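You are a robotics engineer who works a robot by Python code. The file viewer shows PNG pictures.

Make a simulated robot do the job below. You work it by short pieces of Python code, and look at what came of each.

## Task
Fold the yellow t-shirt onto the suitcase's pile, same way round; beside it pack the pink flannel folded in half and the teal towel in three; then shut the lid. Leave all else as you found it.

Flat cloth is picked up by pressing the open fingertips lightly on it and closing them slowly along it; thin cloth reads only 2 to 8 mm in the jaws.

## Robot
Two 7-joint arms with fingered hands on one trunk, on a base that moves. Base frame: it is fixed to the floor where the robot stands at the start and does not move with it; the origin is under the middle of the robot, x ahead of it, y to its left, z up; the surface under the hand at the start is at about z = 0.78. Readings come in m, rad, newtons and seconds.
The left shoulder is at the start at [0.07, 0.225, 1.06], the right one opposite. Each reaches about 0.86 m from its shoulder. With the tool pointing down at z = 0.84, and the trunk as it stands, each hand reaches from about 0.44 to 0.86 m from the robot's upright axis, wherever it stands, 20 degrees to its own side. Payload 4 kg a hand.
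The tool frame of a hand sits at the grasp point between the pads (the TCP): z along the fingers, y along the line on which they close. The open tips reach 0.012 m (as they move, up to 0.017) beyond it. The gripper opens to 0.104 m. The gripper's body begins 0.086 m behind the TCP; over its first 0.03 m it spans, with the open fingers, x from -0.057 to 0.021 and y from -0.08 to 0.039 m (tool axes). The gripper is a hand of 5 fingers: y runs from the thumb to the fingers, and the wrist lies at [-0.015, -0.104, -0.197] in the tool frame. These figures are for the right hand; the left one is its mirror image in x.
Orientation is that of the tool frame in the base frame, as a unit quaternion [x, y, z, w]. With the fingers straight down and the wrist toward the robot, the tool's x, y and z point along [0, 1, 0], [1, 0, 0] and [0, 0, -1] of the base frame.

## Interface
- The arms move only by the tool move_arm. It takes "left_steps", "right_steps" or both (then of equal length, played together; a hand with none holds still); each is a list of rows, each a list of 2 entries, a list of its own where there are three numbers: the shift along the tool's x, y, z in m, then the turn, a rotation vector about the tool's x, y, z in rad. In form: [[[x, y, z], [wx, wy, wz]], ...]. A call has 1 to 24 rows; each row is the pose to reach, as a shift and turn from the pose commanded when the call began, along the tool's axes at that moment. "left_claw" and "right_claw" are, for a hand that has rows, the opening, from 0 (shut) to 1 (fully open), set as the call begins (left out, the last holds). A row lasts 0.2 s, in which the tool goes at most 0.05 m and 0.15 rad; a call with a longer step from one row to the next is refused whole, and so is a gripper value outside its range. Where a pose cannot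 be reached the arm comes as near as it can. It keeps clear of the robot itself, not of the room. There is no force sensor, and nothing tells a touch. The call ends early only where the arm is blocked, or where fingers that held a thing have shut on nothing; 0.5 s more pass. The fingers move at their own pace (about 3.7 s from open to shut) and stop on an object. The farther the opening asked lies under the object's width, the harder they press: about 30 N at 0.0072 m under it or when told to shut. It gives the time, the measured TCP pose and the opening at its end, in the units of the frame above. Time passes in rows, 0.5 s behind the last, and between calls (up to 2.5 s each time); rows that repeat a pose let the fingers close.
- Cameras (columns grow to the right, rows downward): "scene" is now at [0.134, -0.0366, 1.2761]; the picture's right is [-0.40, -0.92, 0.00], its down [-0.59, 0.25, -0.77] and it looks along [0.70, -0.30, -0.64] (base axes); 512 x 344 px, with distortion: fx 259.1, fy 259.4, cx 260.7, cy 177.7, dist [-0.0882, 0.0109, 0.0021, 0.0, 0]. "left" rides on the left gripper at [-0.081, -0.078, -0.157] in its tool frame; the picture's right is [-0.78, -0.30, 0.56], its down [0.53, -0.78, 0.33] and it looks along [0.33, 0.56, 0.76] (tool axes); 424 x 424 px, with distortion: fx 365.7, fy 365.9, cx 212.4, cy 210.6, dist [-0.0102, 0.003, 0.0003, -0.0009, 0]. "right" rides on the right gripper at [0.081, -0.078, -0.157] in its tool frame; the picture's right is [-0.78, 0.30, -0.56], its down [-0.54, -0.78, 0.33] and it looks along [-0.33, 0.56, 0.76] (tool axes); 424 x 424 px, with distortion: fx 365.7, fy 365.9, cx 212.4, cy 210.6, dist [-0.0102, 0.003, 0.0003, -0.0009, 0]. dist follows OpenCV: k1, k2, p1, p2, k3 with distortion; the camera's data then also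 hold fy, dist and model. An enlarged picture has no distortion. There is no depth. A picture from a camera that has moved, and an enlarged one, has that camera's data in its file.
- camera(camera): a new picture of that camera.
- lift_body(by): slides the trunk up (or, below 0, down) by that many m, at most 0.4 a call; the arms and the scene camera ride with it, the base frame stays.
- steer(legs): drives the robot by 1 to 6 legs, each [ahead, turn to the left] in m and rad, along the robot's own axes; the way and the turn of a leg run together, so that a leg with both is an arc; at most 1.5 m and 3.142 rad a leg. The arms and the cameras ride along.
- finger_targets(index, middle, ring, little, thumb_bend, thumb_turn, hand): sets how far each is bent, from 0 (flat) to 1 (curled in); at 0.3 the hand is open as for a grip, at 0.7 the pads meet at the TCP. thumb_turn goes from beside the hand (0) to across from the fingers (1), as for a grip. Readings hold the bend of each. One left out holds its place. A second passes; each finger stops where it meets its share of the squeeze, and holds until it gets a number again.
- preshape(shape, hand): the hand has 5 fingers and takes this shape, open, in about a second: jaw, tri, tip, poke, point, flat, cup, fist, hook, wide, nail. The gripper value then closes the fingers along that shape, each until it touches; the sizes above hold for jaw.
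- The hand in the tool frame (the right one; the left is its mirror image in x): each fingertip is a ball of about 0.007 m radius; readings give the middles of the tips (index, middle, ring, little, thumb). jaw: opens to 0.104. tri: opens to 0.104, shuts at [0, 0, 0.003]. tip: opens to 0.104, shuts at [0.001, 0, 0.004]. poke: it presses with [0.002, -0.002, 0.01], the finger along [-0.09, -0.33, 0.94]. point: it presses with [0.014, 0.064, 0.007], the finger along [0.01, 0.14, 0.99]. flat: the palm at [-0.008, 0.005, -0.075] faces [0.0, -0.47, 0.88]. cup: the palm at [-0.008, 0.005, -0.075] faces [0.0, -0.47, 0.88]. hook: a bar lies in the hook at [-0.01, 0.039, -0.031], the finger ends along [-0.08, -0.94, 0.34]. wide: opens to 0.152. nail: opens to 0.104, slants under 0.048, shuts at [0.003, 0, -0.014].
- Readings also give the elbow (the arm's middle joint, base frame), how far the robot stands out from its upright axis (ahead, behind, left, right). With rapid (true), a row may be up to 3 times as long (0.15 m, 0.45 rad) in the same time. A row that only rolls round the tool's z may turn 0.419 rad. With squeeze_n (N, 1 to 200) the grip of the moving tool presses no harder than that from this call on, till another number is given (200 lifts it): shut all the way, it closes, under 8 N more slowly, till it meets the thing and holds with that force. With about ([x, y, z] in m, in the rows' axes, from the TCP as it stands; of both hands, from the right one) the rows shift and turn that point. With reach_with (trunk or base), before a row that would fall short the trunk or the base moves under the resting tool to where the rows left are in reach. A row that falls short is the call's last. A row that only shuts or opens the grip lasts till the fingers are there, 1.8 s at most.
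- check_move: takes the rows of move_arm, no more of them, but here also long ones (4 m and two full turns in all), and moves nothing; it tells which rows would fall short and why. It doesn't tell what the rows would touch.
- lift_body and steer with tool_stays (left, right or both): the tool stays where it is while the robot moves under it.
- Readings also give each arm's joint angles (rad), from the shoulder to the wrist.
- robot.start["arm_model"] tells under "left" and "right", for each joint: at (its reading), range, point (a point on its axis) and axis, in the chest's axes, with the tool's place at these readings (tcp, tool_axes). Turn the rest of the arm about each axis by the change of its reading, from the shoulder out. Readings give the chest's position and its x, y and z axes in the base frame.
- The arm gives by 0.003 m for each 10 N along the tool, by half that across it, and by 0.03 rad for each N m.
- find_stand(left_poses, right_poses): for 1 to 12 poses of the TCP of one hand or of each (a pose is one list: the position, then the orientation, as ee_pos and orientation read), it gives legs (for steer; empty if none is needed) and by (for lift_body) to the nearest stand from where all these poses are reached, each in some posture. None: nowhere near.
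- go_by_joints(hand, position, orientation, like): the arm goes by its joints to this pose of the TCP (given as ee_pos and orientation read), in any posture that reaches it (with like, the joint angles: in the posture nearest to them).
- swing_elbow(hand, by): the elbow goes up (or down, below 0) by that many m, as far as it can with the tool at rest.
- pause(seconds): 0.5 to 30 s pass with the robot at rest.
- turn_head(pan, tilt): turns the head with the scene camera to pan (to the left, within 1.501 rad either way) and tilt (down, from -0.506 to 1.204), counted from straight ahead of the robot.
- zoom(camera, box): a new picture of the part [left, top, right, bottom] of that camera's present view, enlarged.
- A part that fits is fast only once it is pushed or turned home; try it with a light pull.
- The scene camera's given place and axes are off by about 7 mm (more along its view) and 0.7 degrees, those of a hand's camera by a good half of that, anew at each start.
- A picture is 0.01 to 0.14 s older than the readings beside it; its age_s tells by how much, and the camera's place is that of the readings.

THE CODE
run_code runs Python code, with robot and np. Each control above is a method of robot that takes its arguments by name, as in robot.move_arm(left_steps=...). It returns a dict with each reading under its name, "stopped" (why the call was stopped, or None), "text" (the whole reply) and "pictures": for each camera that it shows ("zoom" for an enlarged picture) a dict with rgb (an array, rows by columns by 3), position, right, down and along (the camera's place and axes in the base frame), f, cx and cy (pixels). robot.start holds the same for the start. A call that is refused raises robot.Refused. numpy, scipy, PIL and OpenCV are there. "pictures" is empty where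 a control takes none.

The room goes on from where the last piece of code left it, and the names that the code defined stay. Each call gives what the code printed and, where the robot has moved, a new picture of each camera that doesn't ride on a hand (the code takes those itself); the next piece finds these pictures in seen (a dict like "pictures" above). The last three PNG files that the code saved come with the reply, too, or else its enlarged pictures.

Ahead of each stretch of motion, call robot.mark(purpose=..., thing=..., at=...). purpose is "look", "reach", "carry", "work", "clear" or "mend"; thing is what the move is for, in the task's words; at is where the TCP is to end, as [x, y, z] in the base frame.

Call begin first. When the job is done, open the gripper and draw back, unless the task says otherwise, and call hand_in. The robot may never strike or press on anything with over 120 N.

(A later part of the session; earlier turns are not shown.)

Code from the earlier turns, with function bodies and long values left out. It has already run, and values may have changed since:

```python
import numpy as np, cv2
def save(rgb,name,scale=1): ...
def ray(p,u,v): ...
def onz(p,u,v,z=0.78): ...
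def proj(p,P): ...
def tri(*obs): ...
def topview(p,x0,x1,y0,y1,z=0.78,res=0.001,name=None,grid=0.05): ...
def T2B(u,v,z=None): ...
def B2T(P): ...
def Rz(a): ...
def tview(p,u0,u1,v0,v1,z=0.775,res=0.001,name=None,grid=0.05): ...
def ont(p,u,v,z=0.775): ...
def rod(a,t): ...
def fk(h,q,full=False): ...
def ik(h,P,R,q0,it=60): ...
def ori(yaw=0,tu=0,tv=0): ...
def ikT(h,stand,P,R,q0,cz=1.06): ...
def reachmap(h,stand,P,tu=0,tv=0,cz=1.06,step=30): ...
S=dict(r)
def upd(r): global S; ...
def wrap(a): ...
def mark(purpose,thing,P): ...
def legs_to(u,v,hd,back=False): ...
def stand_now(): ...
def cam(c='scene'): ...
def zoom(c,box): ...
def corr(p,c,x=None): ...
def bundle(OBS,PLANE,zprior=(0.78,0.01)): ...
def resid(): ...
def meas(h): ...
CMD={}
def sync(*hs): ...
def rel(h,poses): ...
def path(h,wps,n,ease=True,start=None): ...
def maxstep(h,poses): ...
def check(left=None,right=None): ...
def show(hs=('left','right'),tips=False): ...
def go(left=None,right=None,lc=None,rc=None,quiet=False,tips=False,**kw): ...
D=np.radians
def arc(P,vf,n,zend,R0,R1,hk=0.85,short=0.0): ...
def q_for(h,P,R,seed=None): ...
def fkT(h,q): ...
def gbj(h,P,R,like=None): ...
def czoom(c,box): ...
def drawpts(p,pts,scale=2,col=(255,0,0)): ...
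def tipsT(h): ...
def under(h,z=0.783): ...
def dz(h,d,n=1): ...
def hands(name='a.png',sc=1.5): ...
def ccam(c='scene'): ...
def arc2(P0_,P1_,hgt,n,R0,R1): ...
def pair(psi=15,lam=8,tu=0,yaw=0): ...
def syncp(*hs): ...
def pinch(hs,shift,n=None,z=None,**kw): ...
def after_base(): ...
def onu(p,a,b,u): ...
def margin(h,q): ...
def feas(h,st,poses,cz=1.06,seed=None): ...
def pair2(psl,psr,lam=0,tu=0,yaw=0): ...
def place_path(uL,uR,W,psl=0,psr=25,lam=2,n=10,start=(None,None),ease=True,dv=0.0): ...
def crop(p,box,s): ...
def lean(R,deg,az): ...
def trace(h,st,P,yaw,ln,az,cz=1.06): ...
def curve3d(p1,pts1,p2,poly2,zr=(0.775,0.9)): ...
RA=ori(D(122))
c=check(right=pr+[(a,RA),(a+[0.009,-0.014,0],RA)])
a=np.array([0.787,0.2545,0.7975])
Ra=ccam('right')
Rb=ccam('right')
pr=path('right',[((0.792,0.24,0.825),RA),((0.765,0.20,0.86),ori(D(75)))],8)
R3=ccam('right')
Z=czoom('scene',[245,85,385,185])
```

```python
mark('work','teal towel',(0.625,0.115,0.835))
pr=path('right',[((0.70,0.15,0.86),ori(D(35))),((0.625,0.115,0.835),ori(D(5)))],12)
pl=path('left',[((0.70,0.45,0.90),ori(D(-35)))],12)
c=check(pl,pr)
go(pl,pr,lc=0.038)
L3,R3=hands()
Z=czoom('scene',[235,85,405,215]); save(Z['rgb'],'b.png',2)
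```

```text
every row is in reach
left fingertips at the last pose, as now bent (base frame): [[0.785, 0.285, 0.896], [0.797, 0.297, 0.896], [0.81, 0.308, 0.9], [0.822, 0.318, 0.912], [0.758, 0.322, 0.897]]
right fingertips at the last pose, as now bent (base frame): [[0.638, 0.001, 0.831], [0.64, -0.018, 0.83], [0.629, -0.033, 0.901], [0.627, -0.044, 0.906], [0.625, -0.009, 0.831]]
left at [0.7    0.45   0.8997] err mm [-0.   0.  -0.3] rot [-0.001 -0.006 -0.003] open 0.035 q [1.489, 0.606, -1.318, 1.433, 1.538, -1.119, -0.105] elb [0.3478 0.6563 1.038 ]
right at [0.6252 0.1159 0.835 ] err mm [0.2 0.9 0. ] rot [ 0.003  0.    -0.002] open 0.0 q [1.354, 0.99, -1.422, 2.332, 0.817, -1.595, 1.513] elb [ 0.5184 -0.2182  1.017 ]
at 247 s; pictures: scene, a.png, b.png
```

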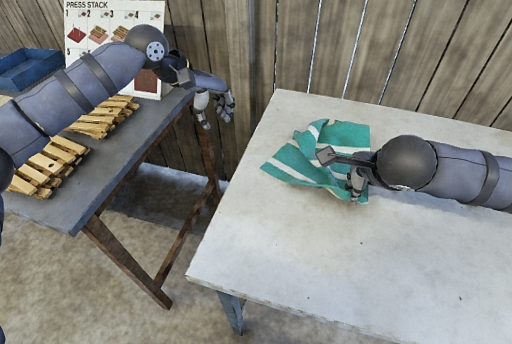

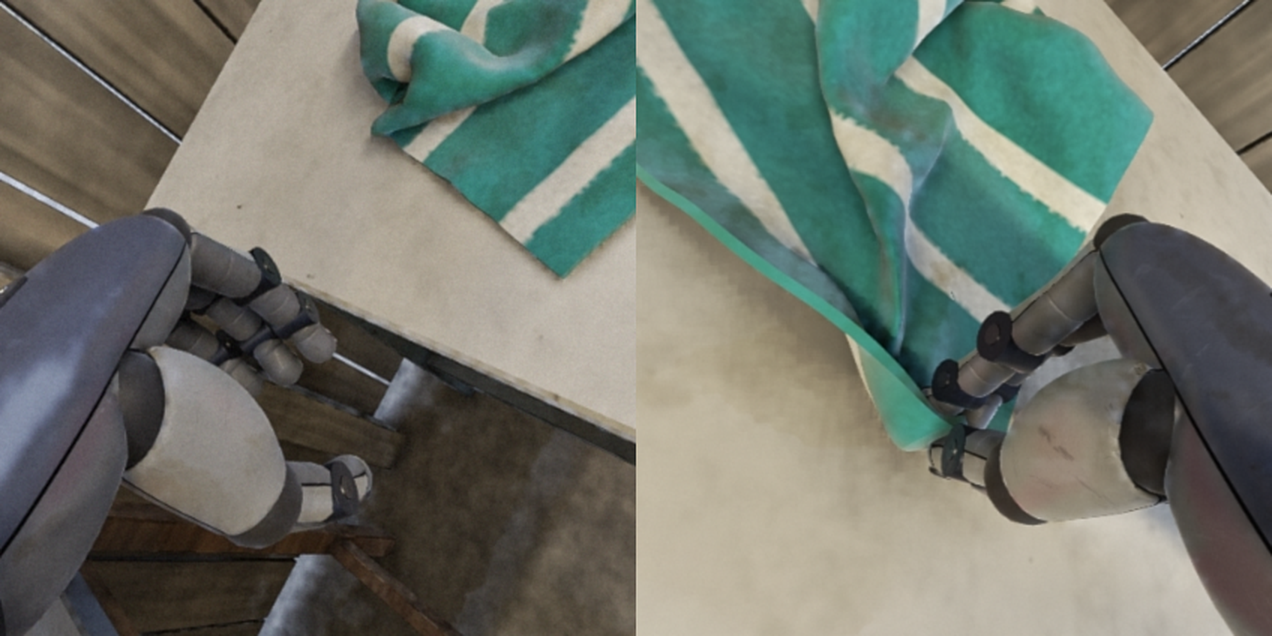

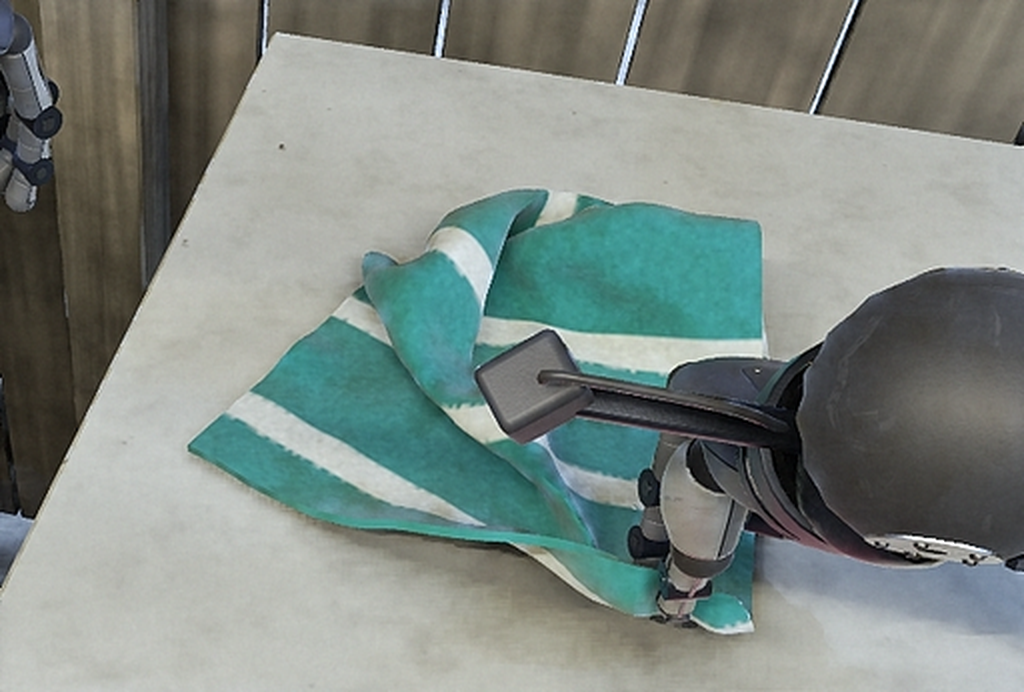

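```python
B=B2T(tri((Z,189/2,448/2),(L3,560/1.5,279/1.5))[0]); print(B)
B=ont(L3,560/1.5,279/1.5,0.783); E=ont(L3,634/1.5,207/1.5,0.785); G=ont(L3,500/1.5,222/1.5,0.783); print(B,E,G,ont(Z,280/2,503/2,0.785))
e=(E-B)[:2]; e/=np.linalg.norm(e); n=np.array([-e[1],e[0]]); print(e,n,np.degrees(np.arctan2(n[1],n[0])))
yaw=np.arctan2(n[1],n[0]); RB=lean(ori(yaw),1.5,np.degrees(yaw))
a=np.r_[B[:2]+0.02*e+0.017*n,0.7905]; print(a)
pl=path('left',[(a+[0,0.03,0.07],RB),(a+[0,0,0.02],RB)],8)
c=check(left=pl+[(a,RB)])
if 'every row is in reach' in c['text']:
    mark('reach','teal towel',a)
    go(left=pl,tips=True)
    L3=ccam('left'); save(drawpts(L3,under('left'),1.6),'a.png')
```

```text
[0.6894 0.34   0.7814]
[0.6897 0.3397 0.783 ] [0.6719 0.2943 0.785 ] [0.7352 0.3172 0.783 ] [0.6619 0.2874 0.785 ]
[-0.3664 -0.9304] [ 0.9304 -0.3664] -21.495648140201588
[0.6982 0.3148 0.7905]
every row is in reach
left fingertips at the last pose, as now bent (base frame): [[0.764, 0.154, 0.787], [0.774, 0.168, 0.787], [0.784, 0.182, 0.791], [0.793, 0.194, 0.803], [0.723, 0.188, 0.787]]
left at [0.6984 0.3147 0.8099] err mm [ 0.2 -0.1 -0.6] rot [-0.001  0.003 -0.001] open 0.035 q [1.395, 0.38, -1.491, 1.578, 1.035, -1.016, 0.628] elb [0.3929 0.599  1.003 ]
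   tips [[-0.0059, 0.0262, 0.0044], [0.0116, 0.0255, 0.0041], [0.0277, 0.0269, 0.0002], [-0.0003, -0.0279, 0.0038]] z [0.7991 0.7994 0.8033 0.8153 0.7984]
at 249 s; pictures: scene, a.png
```

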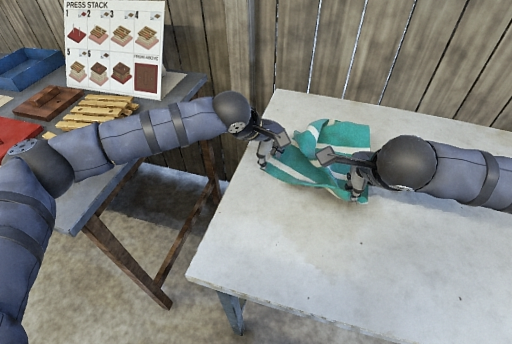

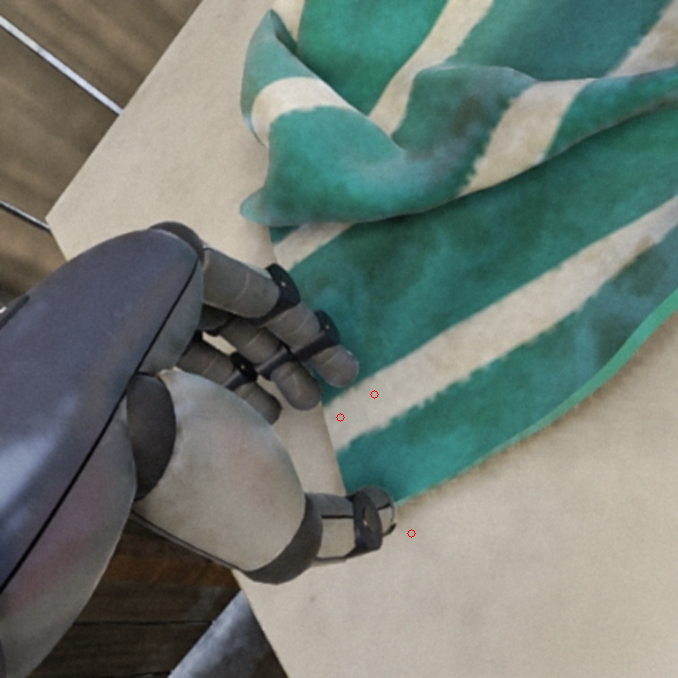

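```python
syncp('left')
a=a+np.r_[0.005*e+0.002*n,0]
go(left=path('left',[(a,RB)],3),tips=True)
mark('work','teal towel',a)
pinch(('left',),0.014)
L3,R3=hands()
```

```text
left at [0.6978 0.3099 0.7937] err mm [-0.4  0.5  3.2] rot [-0.003 -0.002  0.   ] open 0.0355 q [1.363, 0.37, -1.501, 1.571, 0.995, -0.993, 0.644] elb [0.3937 0.5951 0.993 ]
   tips [[-0.0059, 0.0262, 0.0044], [0.0116, 0.0255, 0.0041], [0.0277, 0.0269, 0.0002], [-0.0003, -0.0279, 0.0038]] z [0.7831 0.7833 0.7872 0.7992 0.7821]
left at [0.7102 0.3039 0.794 ] err mm [-1.1 -0.4  3.5] rot [-0.003 -0.002 -0.001] open 0.0 q [1.377, 0.33, -1.513, 1.506, 1.018, -0.974, 0.621] elb [0.4009 0.5843 0.997 ]
   tips [[-0.0048, 0.0034, 0.0037], [0.011, 0.0052, 0.0042], [0.0276, 0.0, 0.0001], [0.0012, -0.0119, 0.0042]] z [0.7834 0.7829 0.7868 0.7993 0.7825]
at 252 s; pictures: scene, a.png
```

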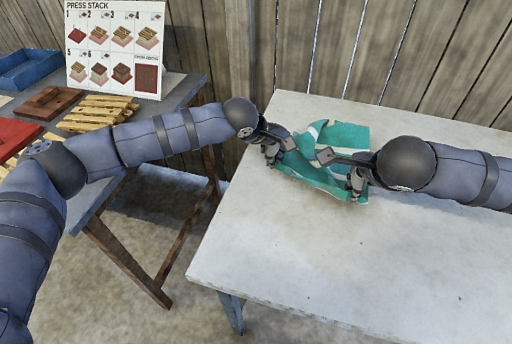

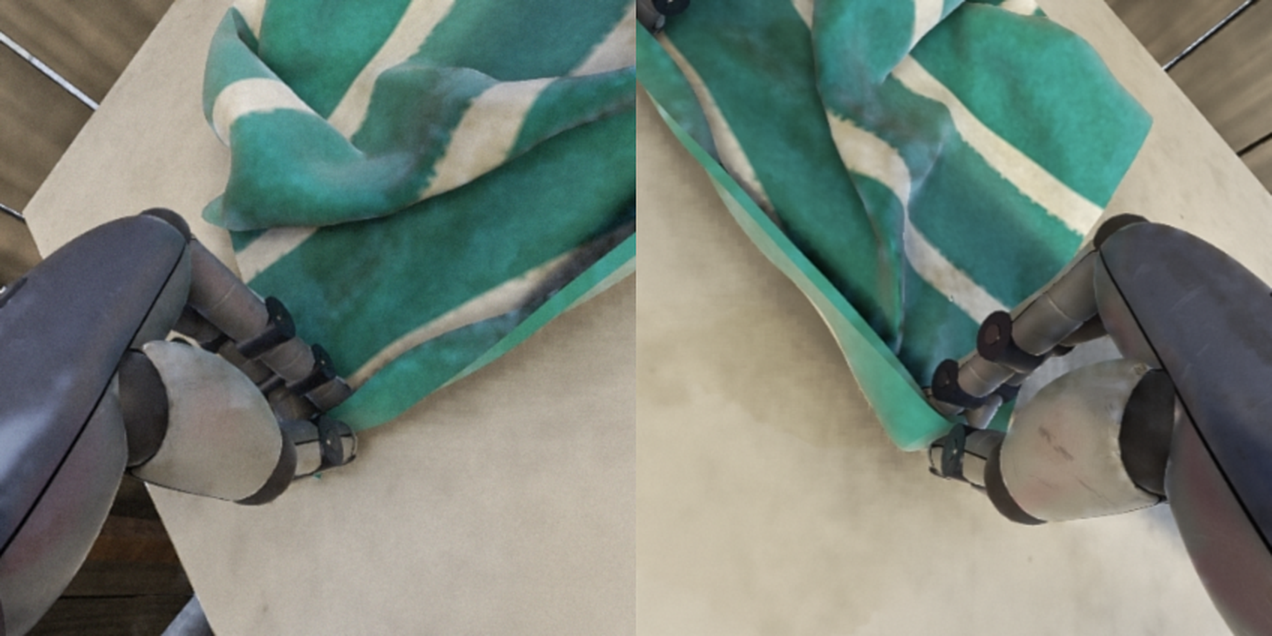

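```python
def R2T(x,y,z_):
    st=stand_now(); return np.array([st[0]+x*np.cos(st[2])-y*np.sin(st[2]),st[1]+x*np.sin(st[2])+y*np.cos(st[2]),z_])
hd=np.degrees(stand_now()[2])
mark('work','teal towel',R2T(0.57,0.08,1.33))
pl=path('left',[((0.705,0.31,0.90),pair(10,0,5,0)[0]),((0.69,0.345,1.10),pair(5,0,25,6)[0]),(R2T(0.57,0.08,1.33),pair(5,0,48,hd)[0])],20)
pr=path('right',[((0.645,0.105,0.91),pair(5,0,5,0)[1]),((0.695,0.128,1.10),pair(5,0,25,6)[1]),(R2T(0.57,-0.138,1.33),pair(5,0,48,hd)[1])],20)
print([round(float(np.linalg.norm(x[0]-y[0])),3) for x,y in zip(pl,pr)],maxstep('left',pl))
c=check(pl,pr)
if 'every row is in reach' in c['text']:
    go(pl[:7],pr[:7])
    L3,R3=hands()
```

```text
[0.213, 0.215, 0.215, 0.215, 0.214, 0.212, 0.211, 0.211, 0.212, 0.213, 0.215, 0.216, 0.216, 0.217, 0.217, 0.217, 0.217, 0.218, 0.218, 0.218] (np.float64(0.034239770605535604), np.float64(0.06673387141249112))
every row is in reach
left fingertips at the last pose, as now bent (base frame): [[0.721, 0.277, 1.33], [0.721, 0.293, 1.332], [0.714, 0.309, 1.332], [0.706, 0.324, 1.343], [0.71, 0.283, 1.319]]
right fingertips at the last pose, as now bent (base frame): [[0.738, 0.074, 1.328], [0.747, 0.059, 1.331], [0.69, 0.035, 1.373], [0.688, 0.023, 1.377], [0.734, 0.06, 1.32]]
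left at [0.7002 0.3184 0.9686] err mm [-0.5  0.2  1. ] rot [-0.001  0.002  0.002] open 0.0 q [1.632, 0.379, -1.381, 1.724, 0.955, -1.295, 0.977] elb [0.3968 0.5998 1.078 ]
right at [0.6713 0.1118 0.9948] err mm [0.8 0.9 0.5] rot [-0.003  0.001  0.001] open 0.0 q [1.653, 0.99, -1.26, 2.272, 0.965, -1.679, 1.306] elb [ 0.5206 -0.2188  1.078 ]
at 254 s; pictures: scene, a.png
```

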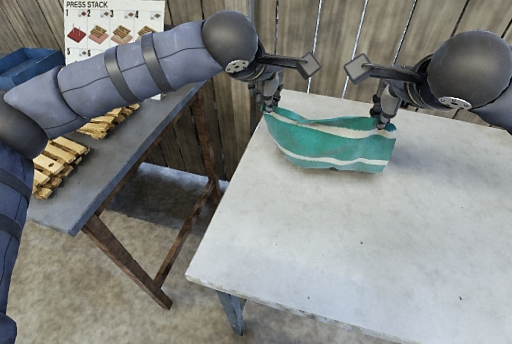

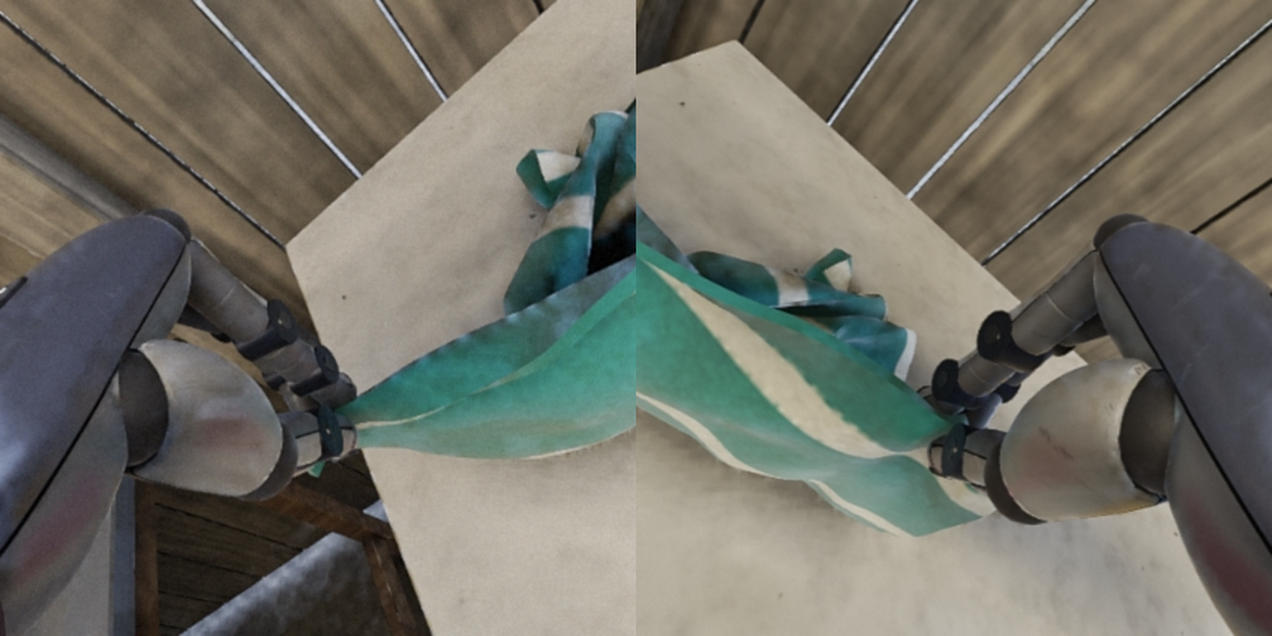

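```python
go(pl[7:],pr[7:])
L3,R3=hands()
```

```text
left at [0.6469 0.4165 1.3308] err mm [-0.1  1.1  0.8] rot [ 0.001  0.003 -0.003] open 0.0 q [2.129, 0.497, -1.166, 1.703, 0.812, -1.504, 0.97] elb [0.325  0.6171 1.221 ]
right at [0.7109 0.2075 1.3306] err mm [1.1 1.  0.6] rot [ 0.    -0.003  0.002] open 0.0 q [2.077, 0.63, -1.096, 1.756, 0.836, -1.471, 0.881] elb [ 0.5366 -0.1249  1.199 ]
at 258 s; pictures: scene, a.png
```

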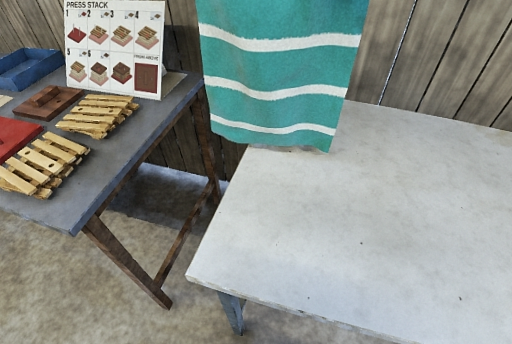

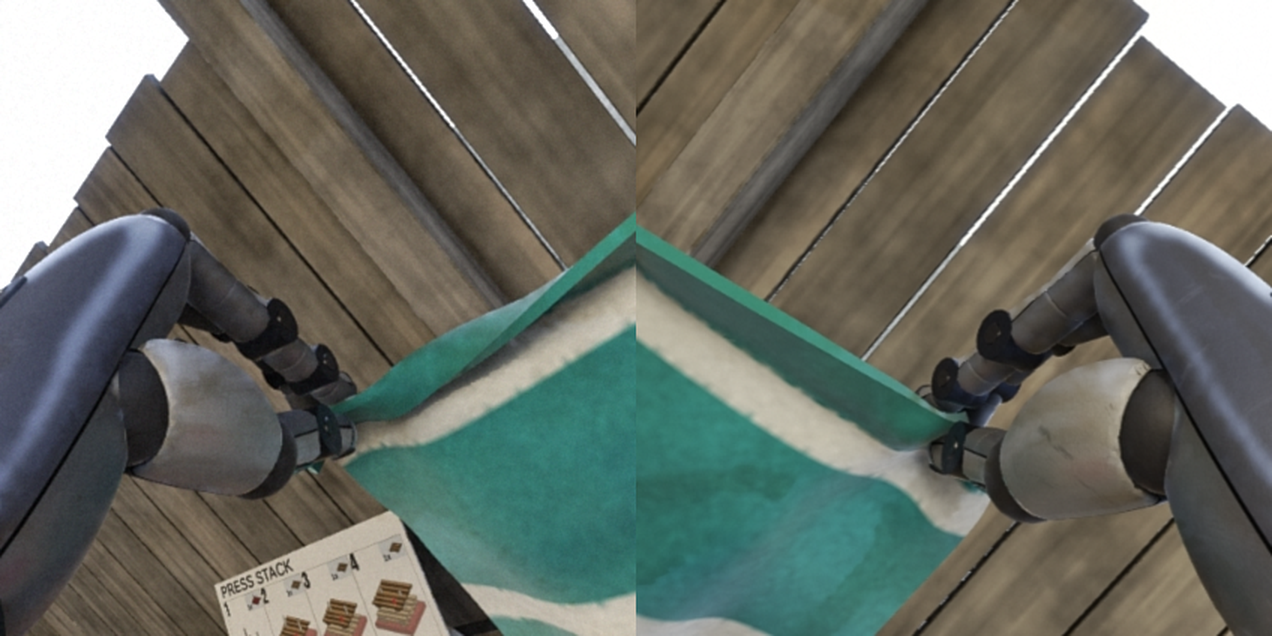

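```python
mark('carry','teal towel',(0.57,0.235,1.33))
r=upd(robot.steer(legs=[[-0.125,float(-stand_now()[2])]])); sync(); print(stand_now(),CMD['left'][0],CMD['right'][0])
r=upd(robot.pause(seconds=0.8)) if False else None
Z=czoom('scene',[170,0,400,175]); save(Z['rgb'],'b.png',2)
L3,R3=hands()
```

```text
(0.0006086672967609216, 0.15508794125953781, -0.0009641196507324812) [0.5695 0.2351 1.3313] [0.5706 0.0171 1.3306]
at 260 s; pictures: scene, b.png, a.png
```

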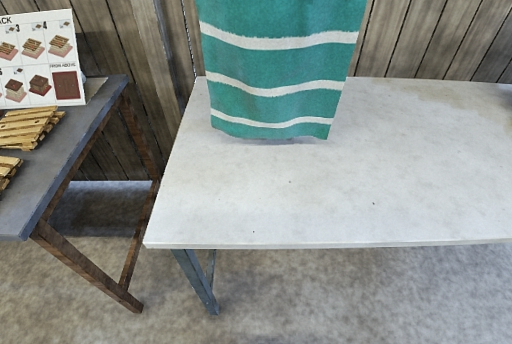

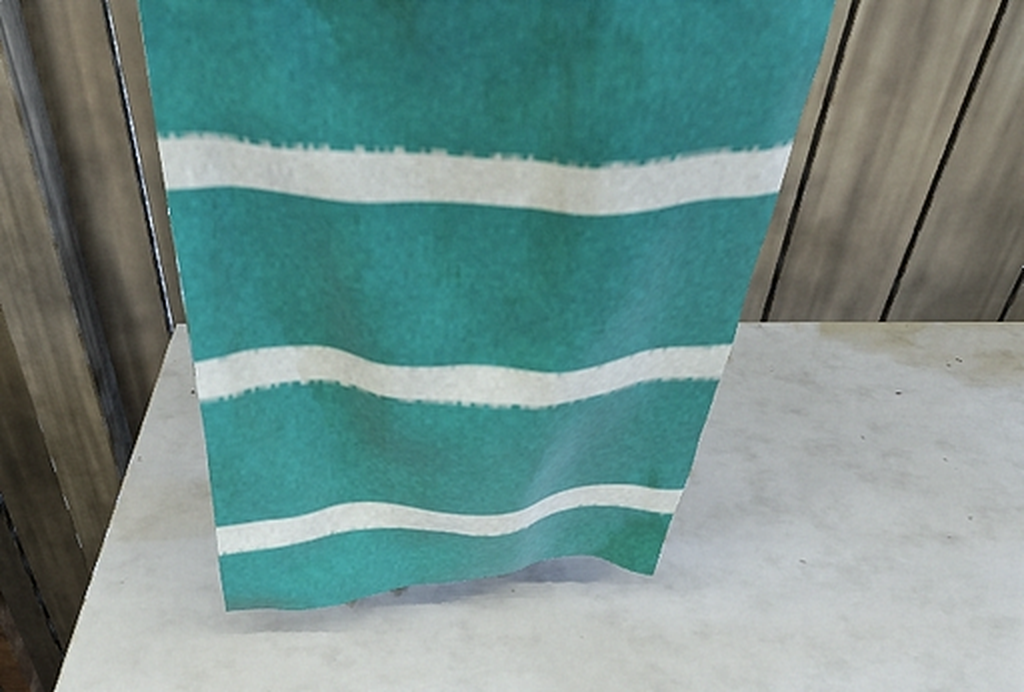

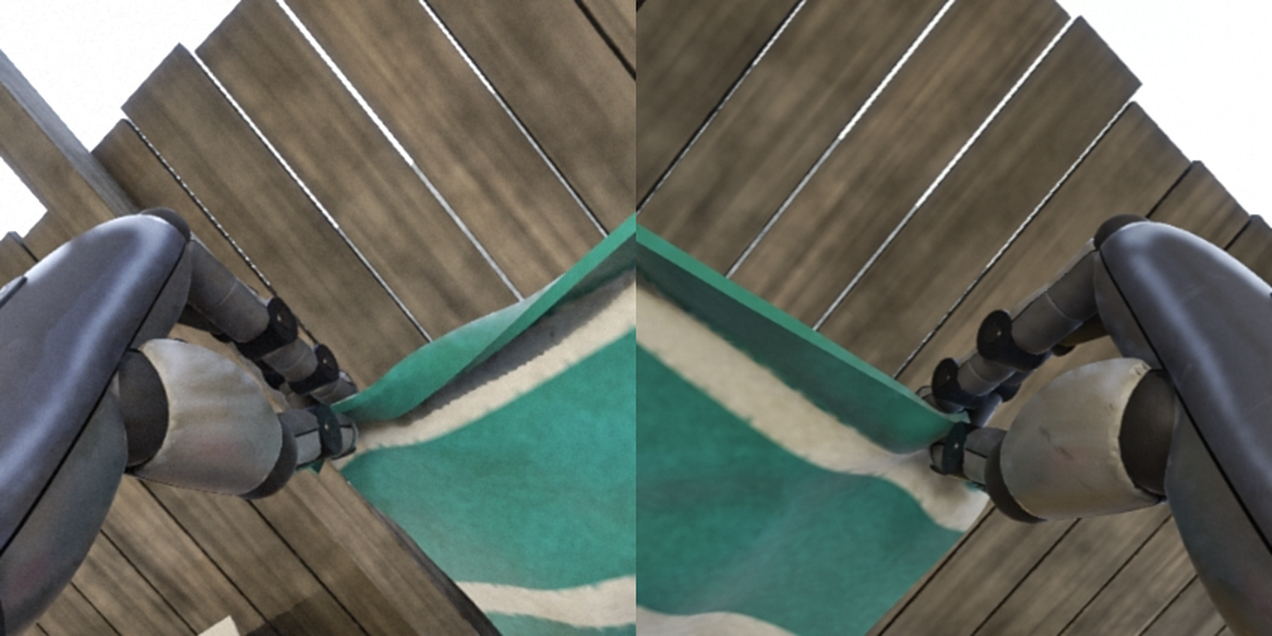

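```python
for n,pts in dict(s3=[(161,163),(480,180),(786,168)],s4=[(198,381),(460,386),(724,361)],s5=[(218,540),(450,520),(677,502)],bot=[(226,611),(440,585),(652,575)]).items():
    print(n,[onu(Z,a/2,b/2,0.575)[1:] for a,b in pts])
print(onu(L3,560/1.5,600/1.5,0.575),onu(R3,(680-636)/1.5,620/1.5,0.575))
print(B2T(tri((L3,634/1.5,300/1.5),(R3,5/1.5,310/1.5))[0]))
```

```text
s3 [array([0.2583, 1.1149]), array([0.12  , 1.1071]), array([-0.0139,  1.1111])]
s4 [array([0.26  , 1.0119]), array([0.1252, 1.0076]), array([-0.0091,  1.0202])]
s5 [array([0.2658, 0.9082]), array([0.1279, 0.9211]), array([-0.0034,  0.9323])]
bot [array([0.2697, 0.8504]), array([0.1327, 0.8704]), array([0.0005, 0.8766])]
[0.575  0.2129 1.2217] [0.575  0.0458 1.2132]
[0.6191 0.1237 1.2814]
at 260 s; pictures: none, as the robot has not moved
```

```python
vl,vr=0.266,0.044
def both(W,n,ease=True,start=(None,None),psi=5,lam=0):
    return (path('left',[((u,vl,z_),pair(psi,lam,t)[0]) for u,z_,t in W],n,ease,start[0]),path('right',[((u,vr,z_),pair(psi,lam,t)[1]) for u,z_,t in W],n,ease,start[1]))
pl,pr=both([(0.74,1.325,48),(0.825,1.285,46)],12)
pl2,pr2=both([(0.80,1.245,44),(0.745,1.195,40),(0.65,1.11,32),(0.54,1.005,22)],20,start=(pl[-1],pr[-1]))
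c=check(pl+pl2[1::2],pr+pr2[1::2])
if 'every row is in reach' in c['text']:
    mark('work','teal towel',(0.54,vl,1.005))
    go(pl,pr,quiet=True); go(pl2,pr2)
    L3,R3=hands()
    Z=czoom('scene',[150,20,380,230]); save(Z['rgb'],'b.png',2)
```

```text
every row is in reach
left fingertips at the last pose, as now bent (base frame): [[0.586, 0.149, 1.001], [0.591, 0.161, 1.002], [0.59, 0.184, 1.005], [0.592, 0.198, 1.018], [0.575, 0.159, 0.997]]
right fingertips at the last pose, as now bent (base frame): [[0.541, -0.053, 1.002], [0.546, -0.071, 1.002], [0.508, -0.081, 1.066], [0.504, -0.093, 1.07], [0.53, -0.065, 0.999]]
left at [0.5409 0.2666 1.0044] err mm [ 0.9  0.6 -0.6] rot [-0.002 -0.001 -0.   ] open 0.0 q [1.639, 0.747, -1.316, 2.201, 0.782, -1.553, 1.278] elb [0.3262 0.5908 1.079 ]
right at [0.5403 0.0447 1.0047] err mm [ 0.3  0.7 -0.3] rot [-0.     0.004 -0.001] open 0.0 q [1.593, 0.731, -1.26, 2.196, 0.771, -1.585, 1.246] elb [ 0.3291 -0.2762  1.069 ]
at 271 s; pictures: scene, a.png, b.png
```

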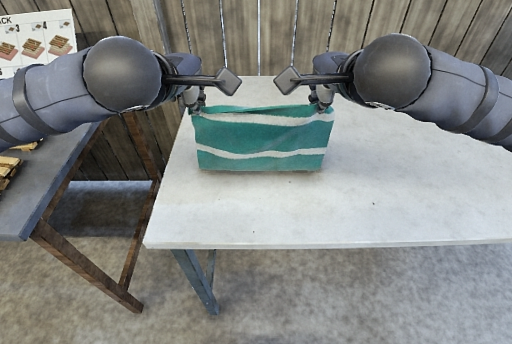

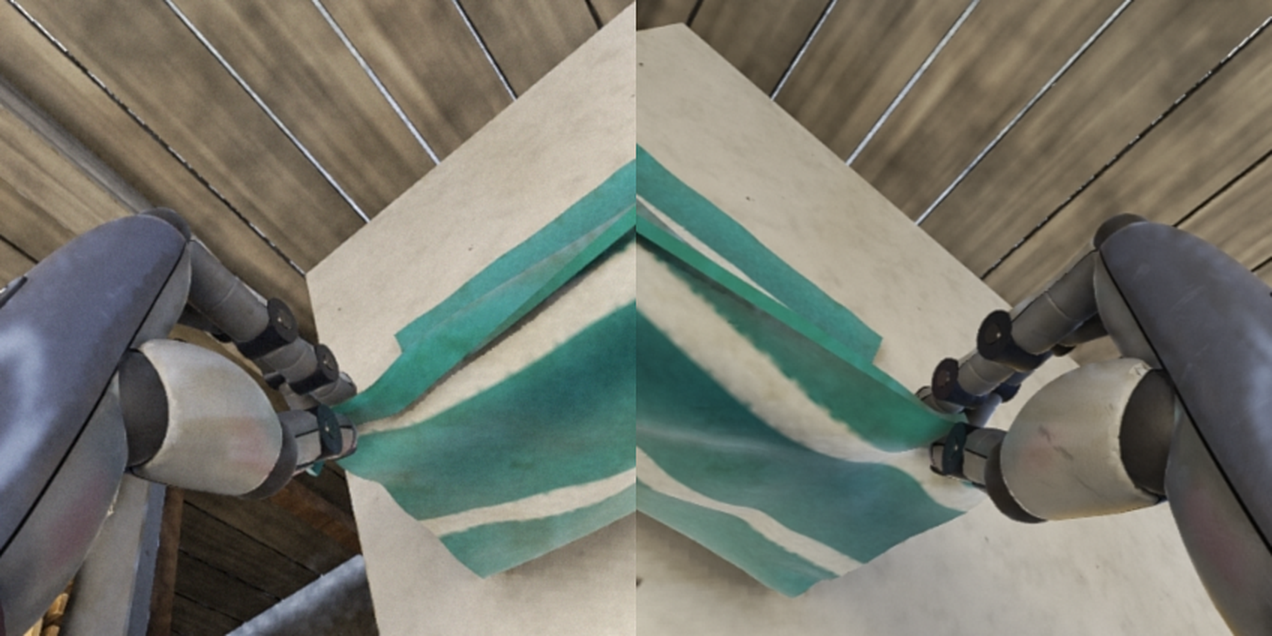

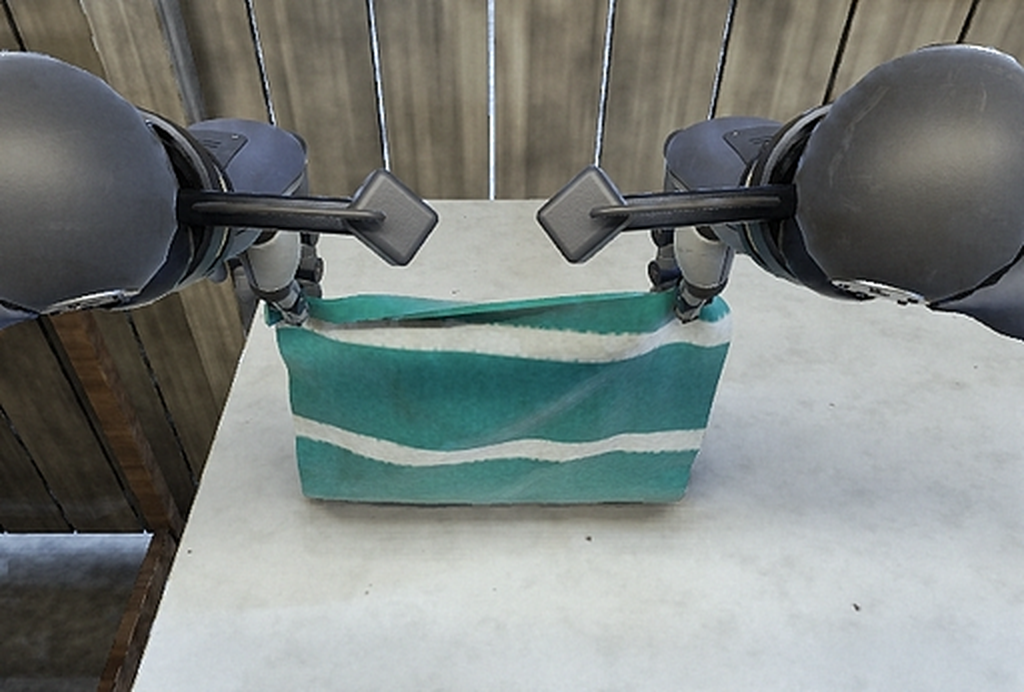

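```python
print(ont(L3,396/1.5,334/1.5,0.784),ont(R3,246/1.5,339/1.5,0.784),ont(L3,520/1.5,240/1.5,0.784),ont(R3,110/1.5,228/1.5,0.784))
print(ont(Z,305/2,497/2,0.79),ont(Z,684/2,499/2,0.79))
```

```text
[0.8453 0.3008 0.784 ] [0.8365 0.0047 0.784 ] [0.8459 0.1503 0.784 ] [0.8463 0.1703 0.784 ]
[0.5815 0.3051 0.79  ] [ 0.574  -0.0006  0.79  ]
at 271 s; pictures: none, as the robot has not moved
```

```python
mark('work','teal towel',(0.62,vl,0.808))
pl,pr=both([(0.495,0.95,16),(0.483,0.905,10),(0.53,0.895,2),(0.59,0.855,-8),(0.615,0.812,-12)],20)
c=check(pl,pr)
if 'every row is in reach' in c['text']:
    go(pl,pr,tips=True)
    L3,R3=hands()
    Z=czoom('scene',[150,70,380,230]); save(Z['rgb'],'b.png',2)
    tview(Z,0.42,0.92,-0.08,0.38,z=0.787,name='top1.png',res=0.0006)
```

```text
every row is in reach
left fingertips at the last pose, as now bent (base frame): [[0.657, 0.135, 0.806], [0.662, 0.147, 0.805], [0.664, 0.169, 0.811], [0.672, 0.183, 0.822], [0.646, 0.145, 0.81]]
right fingertips at the last pose, as now bent (base frame): [[0.612, -0.067, 0.809], [0.616, -0.085, 0.805], [0.619, -0.104, 0.877], [0.618, -0.116, 0.882], [0.601, -0.08, 0.81]]
left at [0.6155 0.2666 0.8114] err mm [ 0.5  0.6 -0.6] rot [ 0.    -0.005 -0.001] open 0.0 q [1.401, 0.539, -1.417, 1.515, 1.089, -1.335, 0.908] elb [0.3612 0.5325 1.011 ]
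   tips [[-0.0072, 0.005, 0.0049], [0.0064, 0.0065, 0.0053], [0.0276, 0.0, 0.0001], [0.0007, -0.009, 0.0042]] z [0.7987 0.7978 0.8038 0.8152 0.8021]
right at [0.6151 0.0438 0.812 ] err mm [ 0.1 -0.2  0. ] rot [-0.005 -0.003 -0.003] open 0.0 q [1.37, 0.531, -1.368, 1.511, 1.061, -1.368, 0.895] elb [ 0.3607 -0.22    1.002 ]
   tips [[0.0089, -0.0012, 0.0037], [-0.0085, 0.0057, 0.0064], [-0.0248, -0.0043, -0.0654], [-0.0045, -0.0102, 0.0048]] z [0.8017 0.7975 0.8696 0.8748 0.8023]
at 275 s; pictures: scene, a.png, b.png, top1.png
```

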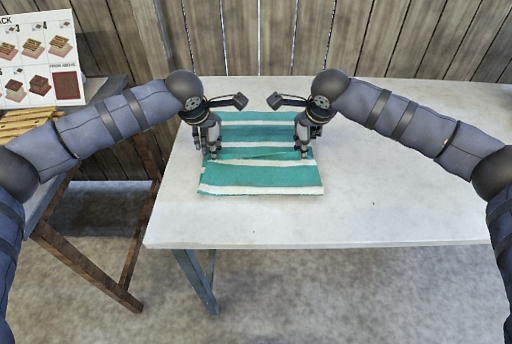

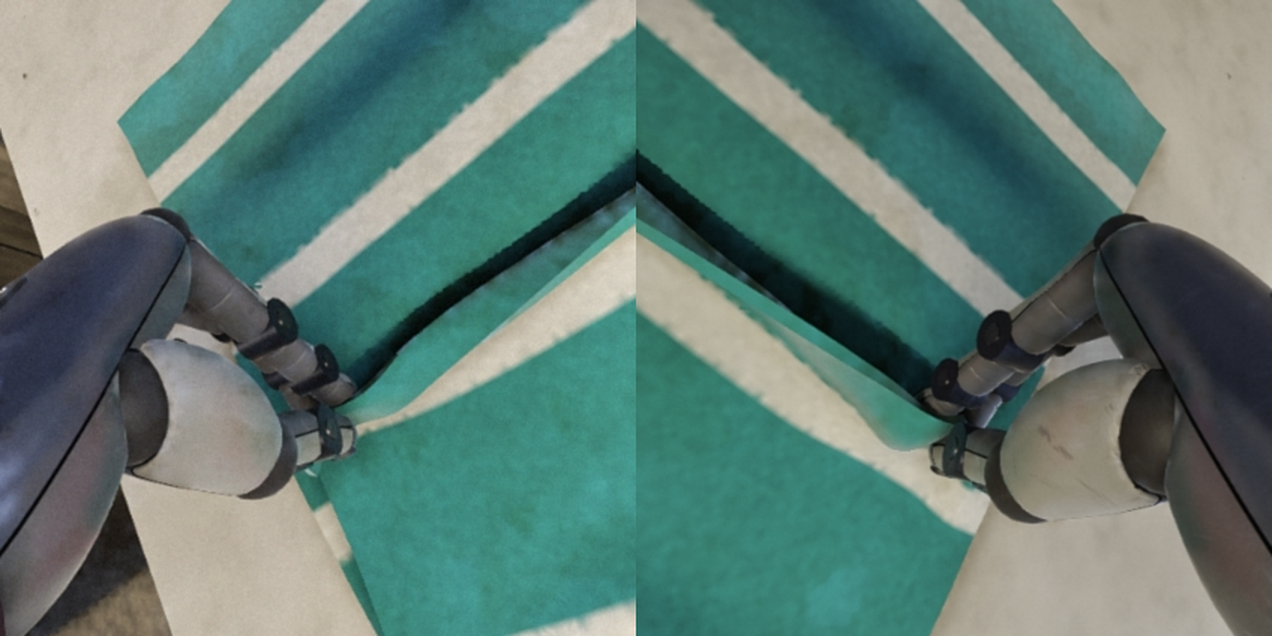

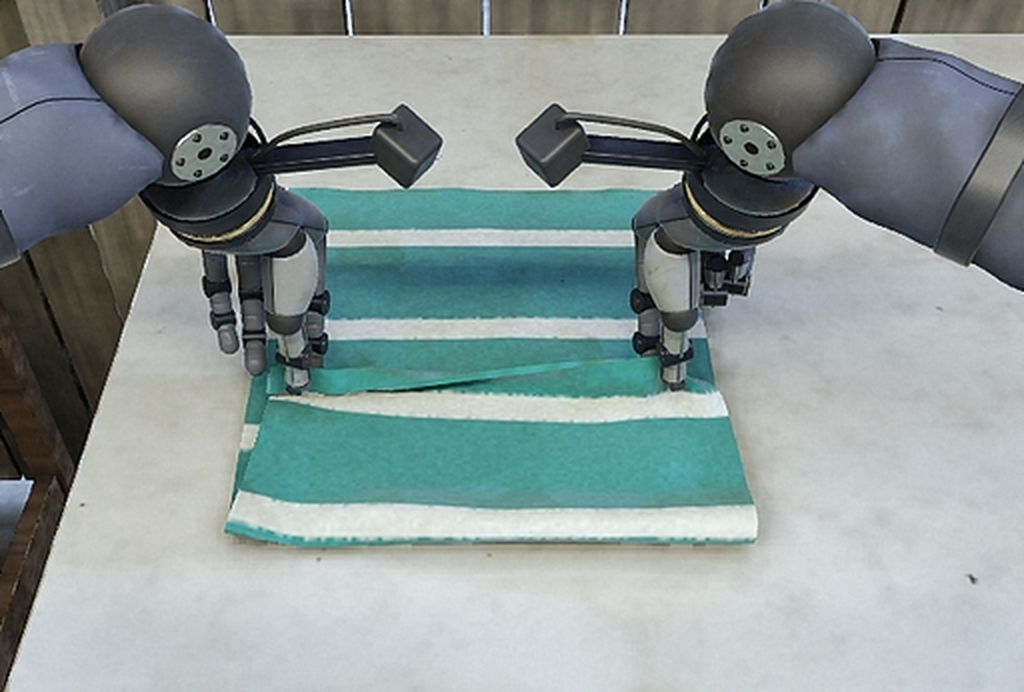

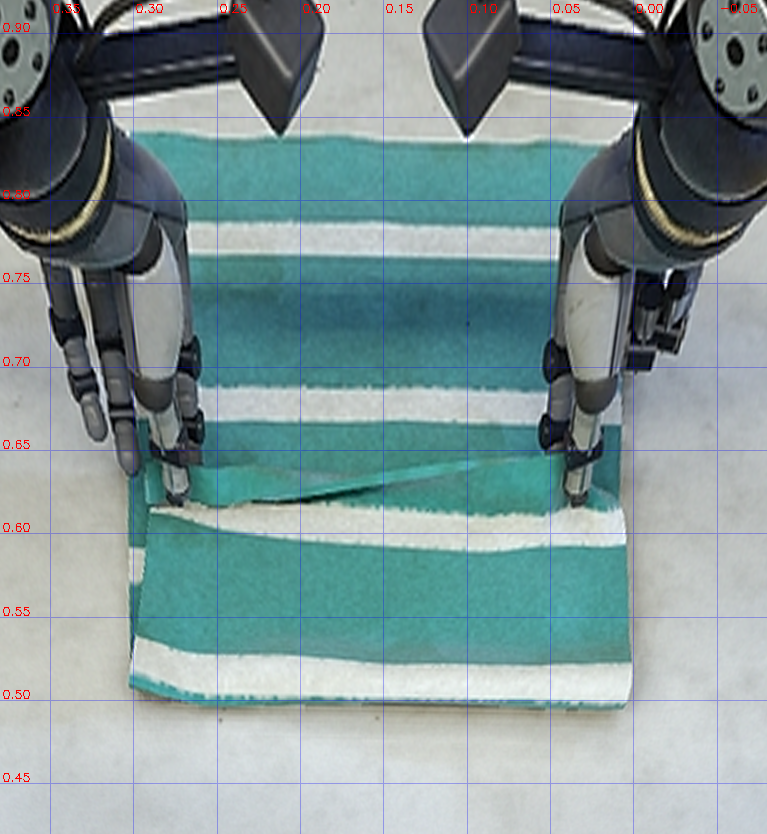

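```python
vl,vr=0.274,0.042
pl,pr=both([(0.63,0.810,-12)],2)
go(pl,pr,quiet=True)
mark('clear','teal towel',(0.73,vl,0.85))
pl,pr=both([(0.645,0.807,-6),(0.688,0.804,0)],8,ease=False)
pl2,pr2=both([(0.70,0.82,0),(0.745,0.85,0)],4,start=(pl[-1],pr[-1]))
go(pl+pl2,pr+pr2,lc=0.038,rc=0.038)
Z=czoom('scene',[150,70,380,230]); save(Z['rgb'],'b.png',2)
tview(Z,0.42,0.92,-0.08,0.38,z=0.787,name='top1.png',res=0.0006)
```

```text
left at [0.7459 0.2747 0.8494] err mm [ 0.9  0.7 -0.6] rot [-0.     0.003 -0.003] open 0.0394 q [1.468, 0.346, -1.388, 1.023, 1.04, -1.114, 0.648] elb [0.3872 0.4735 1.027 ]
right at [0.7457 0.0425 0.8496] err mm [ 0.7  0.5 -0.4] rot [-0.002  0.004  0.001] open 0.0385 q [1.461, 0.326, -1.372, 1.012, 1.023, -1.124, 0.649] elb [ 0.3878 -0.1565  1.026 ]
at 279 s; pictures: scene, b.png, top1.png
```

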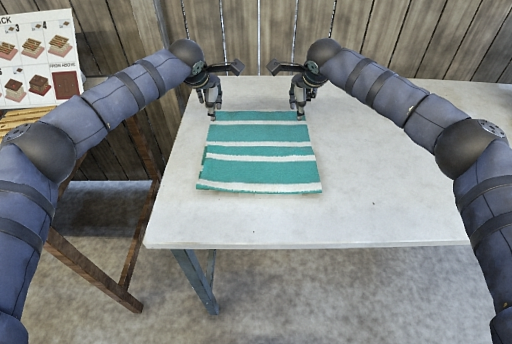

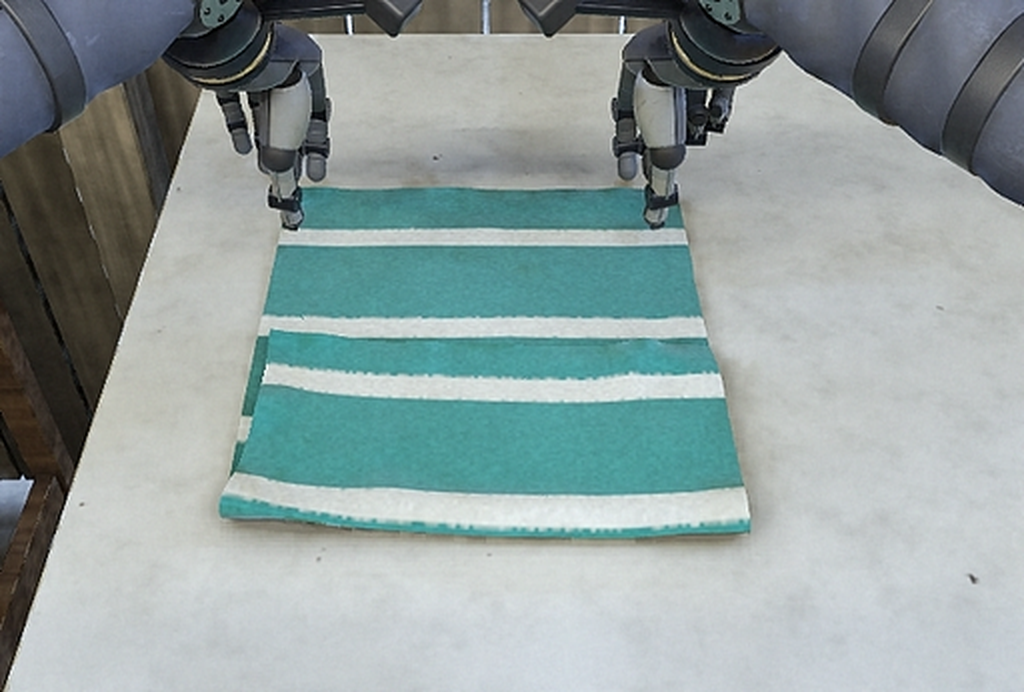

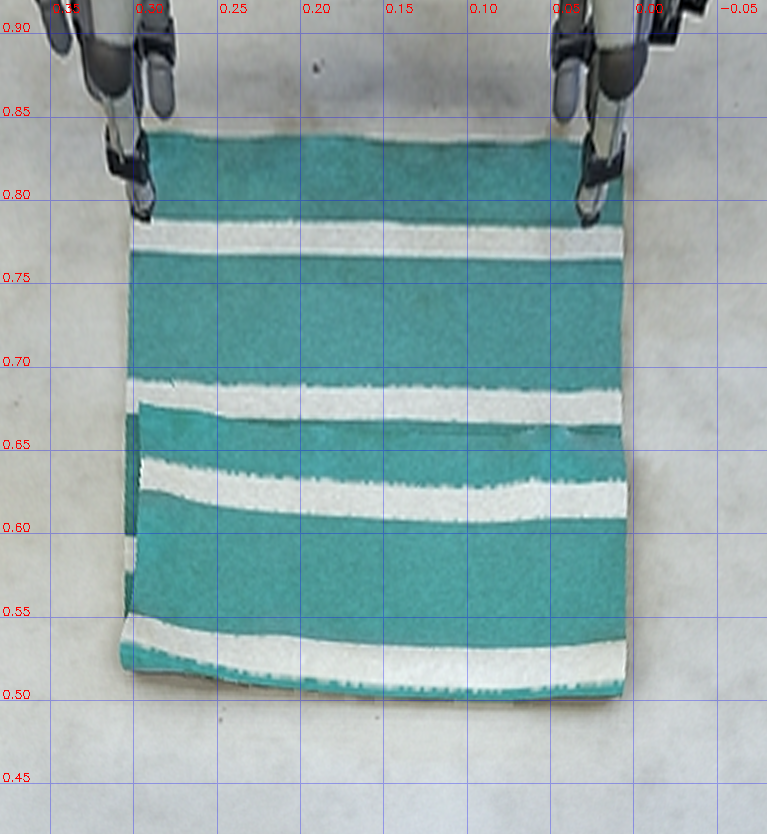

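```python
mark('reach','teal towel',(0.826,0.279,0.791))
r=upd(robot.steer(legs=[[0.05,0]])); sync(); print(stand_now())
RL,RR=pair(3,2,-1)
a=np.array([0.826,0.279,0.7905]);b=np.array([0.818,0.028,0.7905])
pl=path('left',[(a+[0,0,0.02],RL)],4);pr=path('right',[(b+[0,0,0.02],RR)],4)
c=check(pl+[(a,RL)],pr+[(b,RR)])
go(pl,pr,tips=True)
L3=ccam('left');R3=ccam('right')
save(np.hstack([drawpts(L3,under('left'),1.5),drawpts(R3,under('right'),1.5)]),'a.png')
```

```text
(0.05366002814198668, 0.15644555404293595, -0.0006699132691334597)
every row is in reach
left fingertips at the last pose, as now bent (base frame): [[0.887, 0.101, 0.788], [0.891, 0.117, 0.787], [0.896, 0.133, 0.791], [0.902, 0.148, 0.802], [0.837, 0.12, 0.789]]
right fingertips at the last pose, as now bent (base frame): [[0.834, -0.126, 0.788], [0.831, -0.144, 0.787], [0.796, -0.157, 0.846], [0.793, -0.168, 0.852], [0.78, -0.127, 0.789]]
left at [0.8241 0.2786 0.8115] err mm [-1.9 -0.4  1. ] rot [-0.002 -0.002  0.   ] open 0.0394 q [1.415, 0.243, -1.363, 0.775, 1.059, -1.009, 0.557] elb [0.4444 0.442  1.011 ]
   tips [[-0.0052, 0.0255, 0.0035], [0.0102, 0.0261, 0.0046], [0.0265, 0.0262, 0.0001], [0.0002, -0.0274, 0.003]] z [0.8008 0.7992 0.803  0.8139 0.8019]
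right at [0.8166 0.0278 0.8117] err mm [-1.4 -0.2  1.2] rot [-0.001 -0.006  0.001] open 0.0385 q [1.403, 0.288, -1.349, 0.852, 1.033, -1.026, 0.585] elb [ 0.4403 -0.143   1.007 ]
   tips [[0.009, 0.0266, 0.0034], [-0.0089, 0.0254, 0.004], [-0.0249, -0.0061, -0.055], [0.0012, -0.0274, 0.003]] z [0.8014 0.8002 0.8589 0.8648 0.802 ]
at 282 s; pictures: scene, a.png
```

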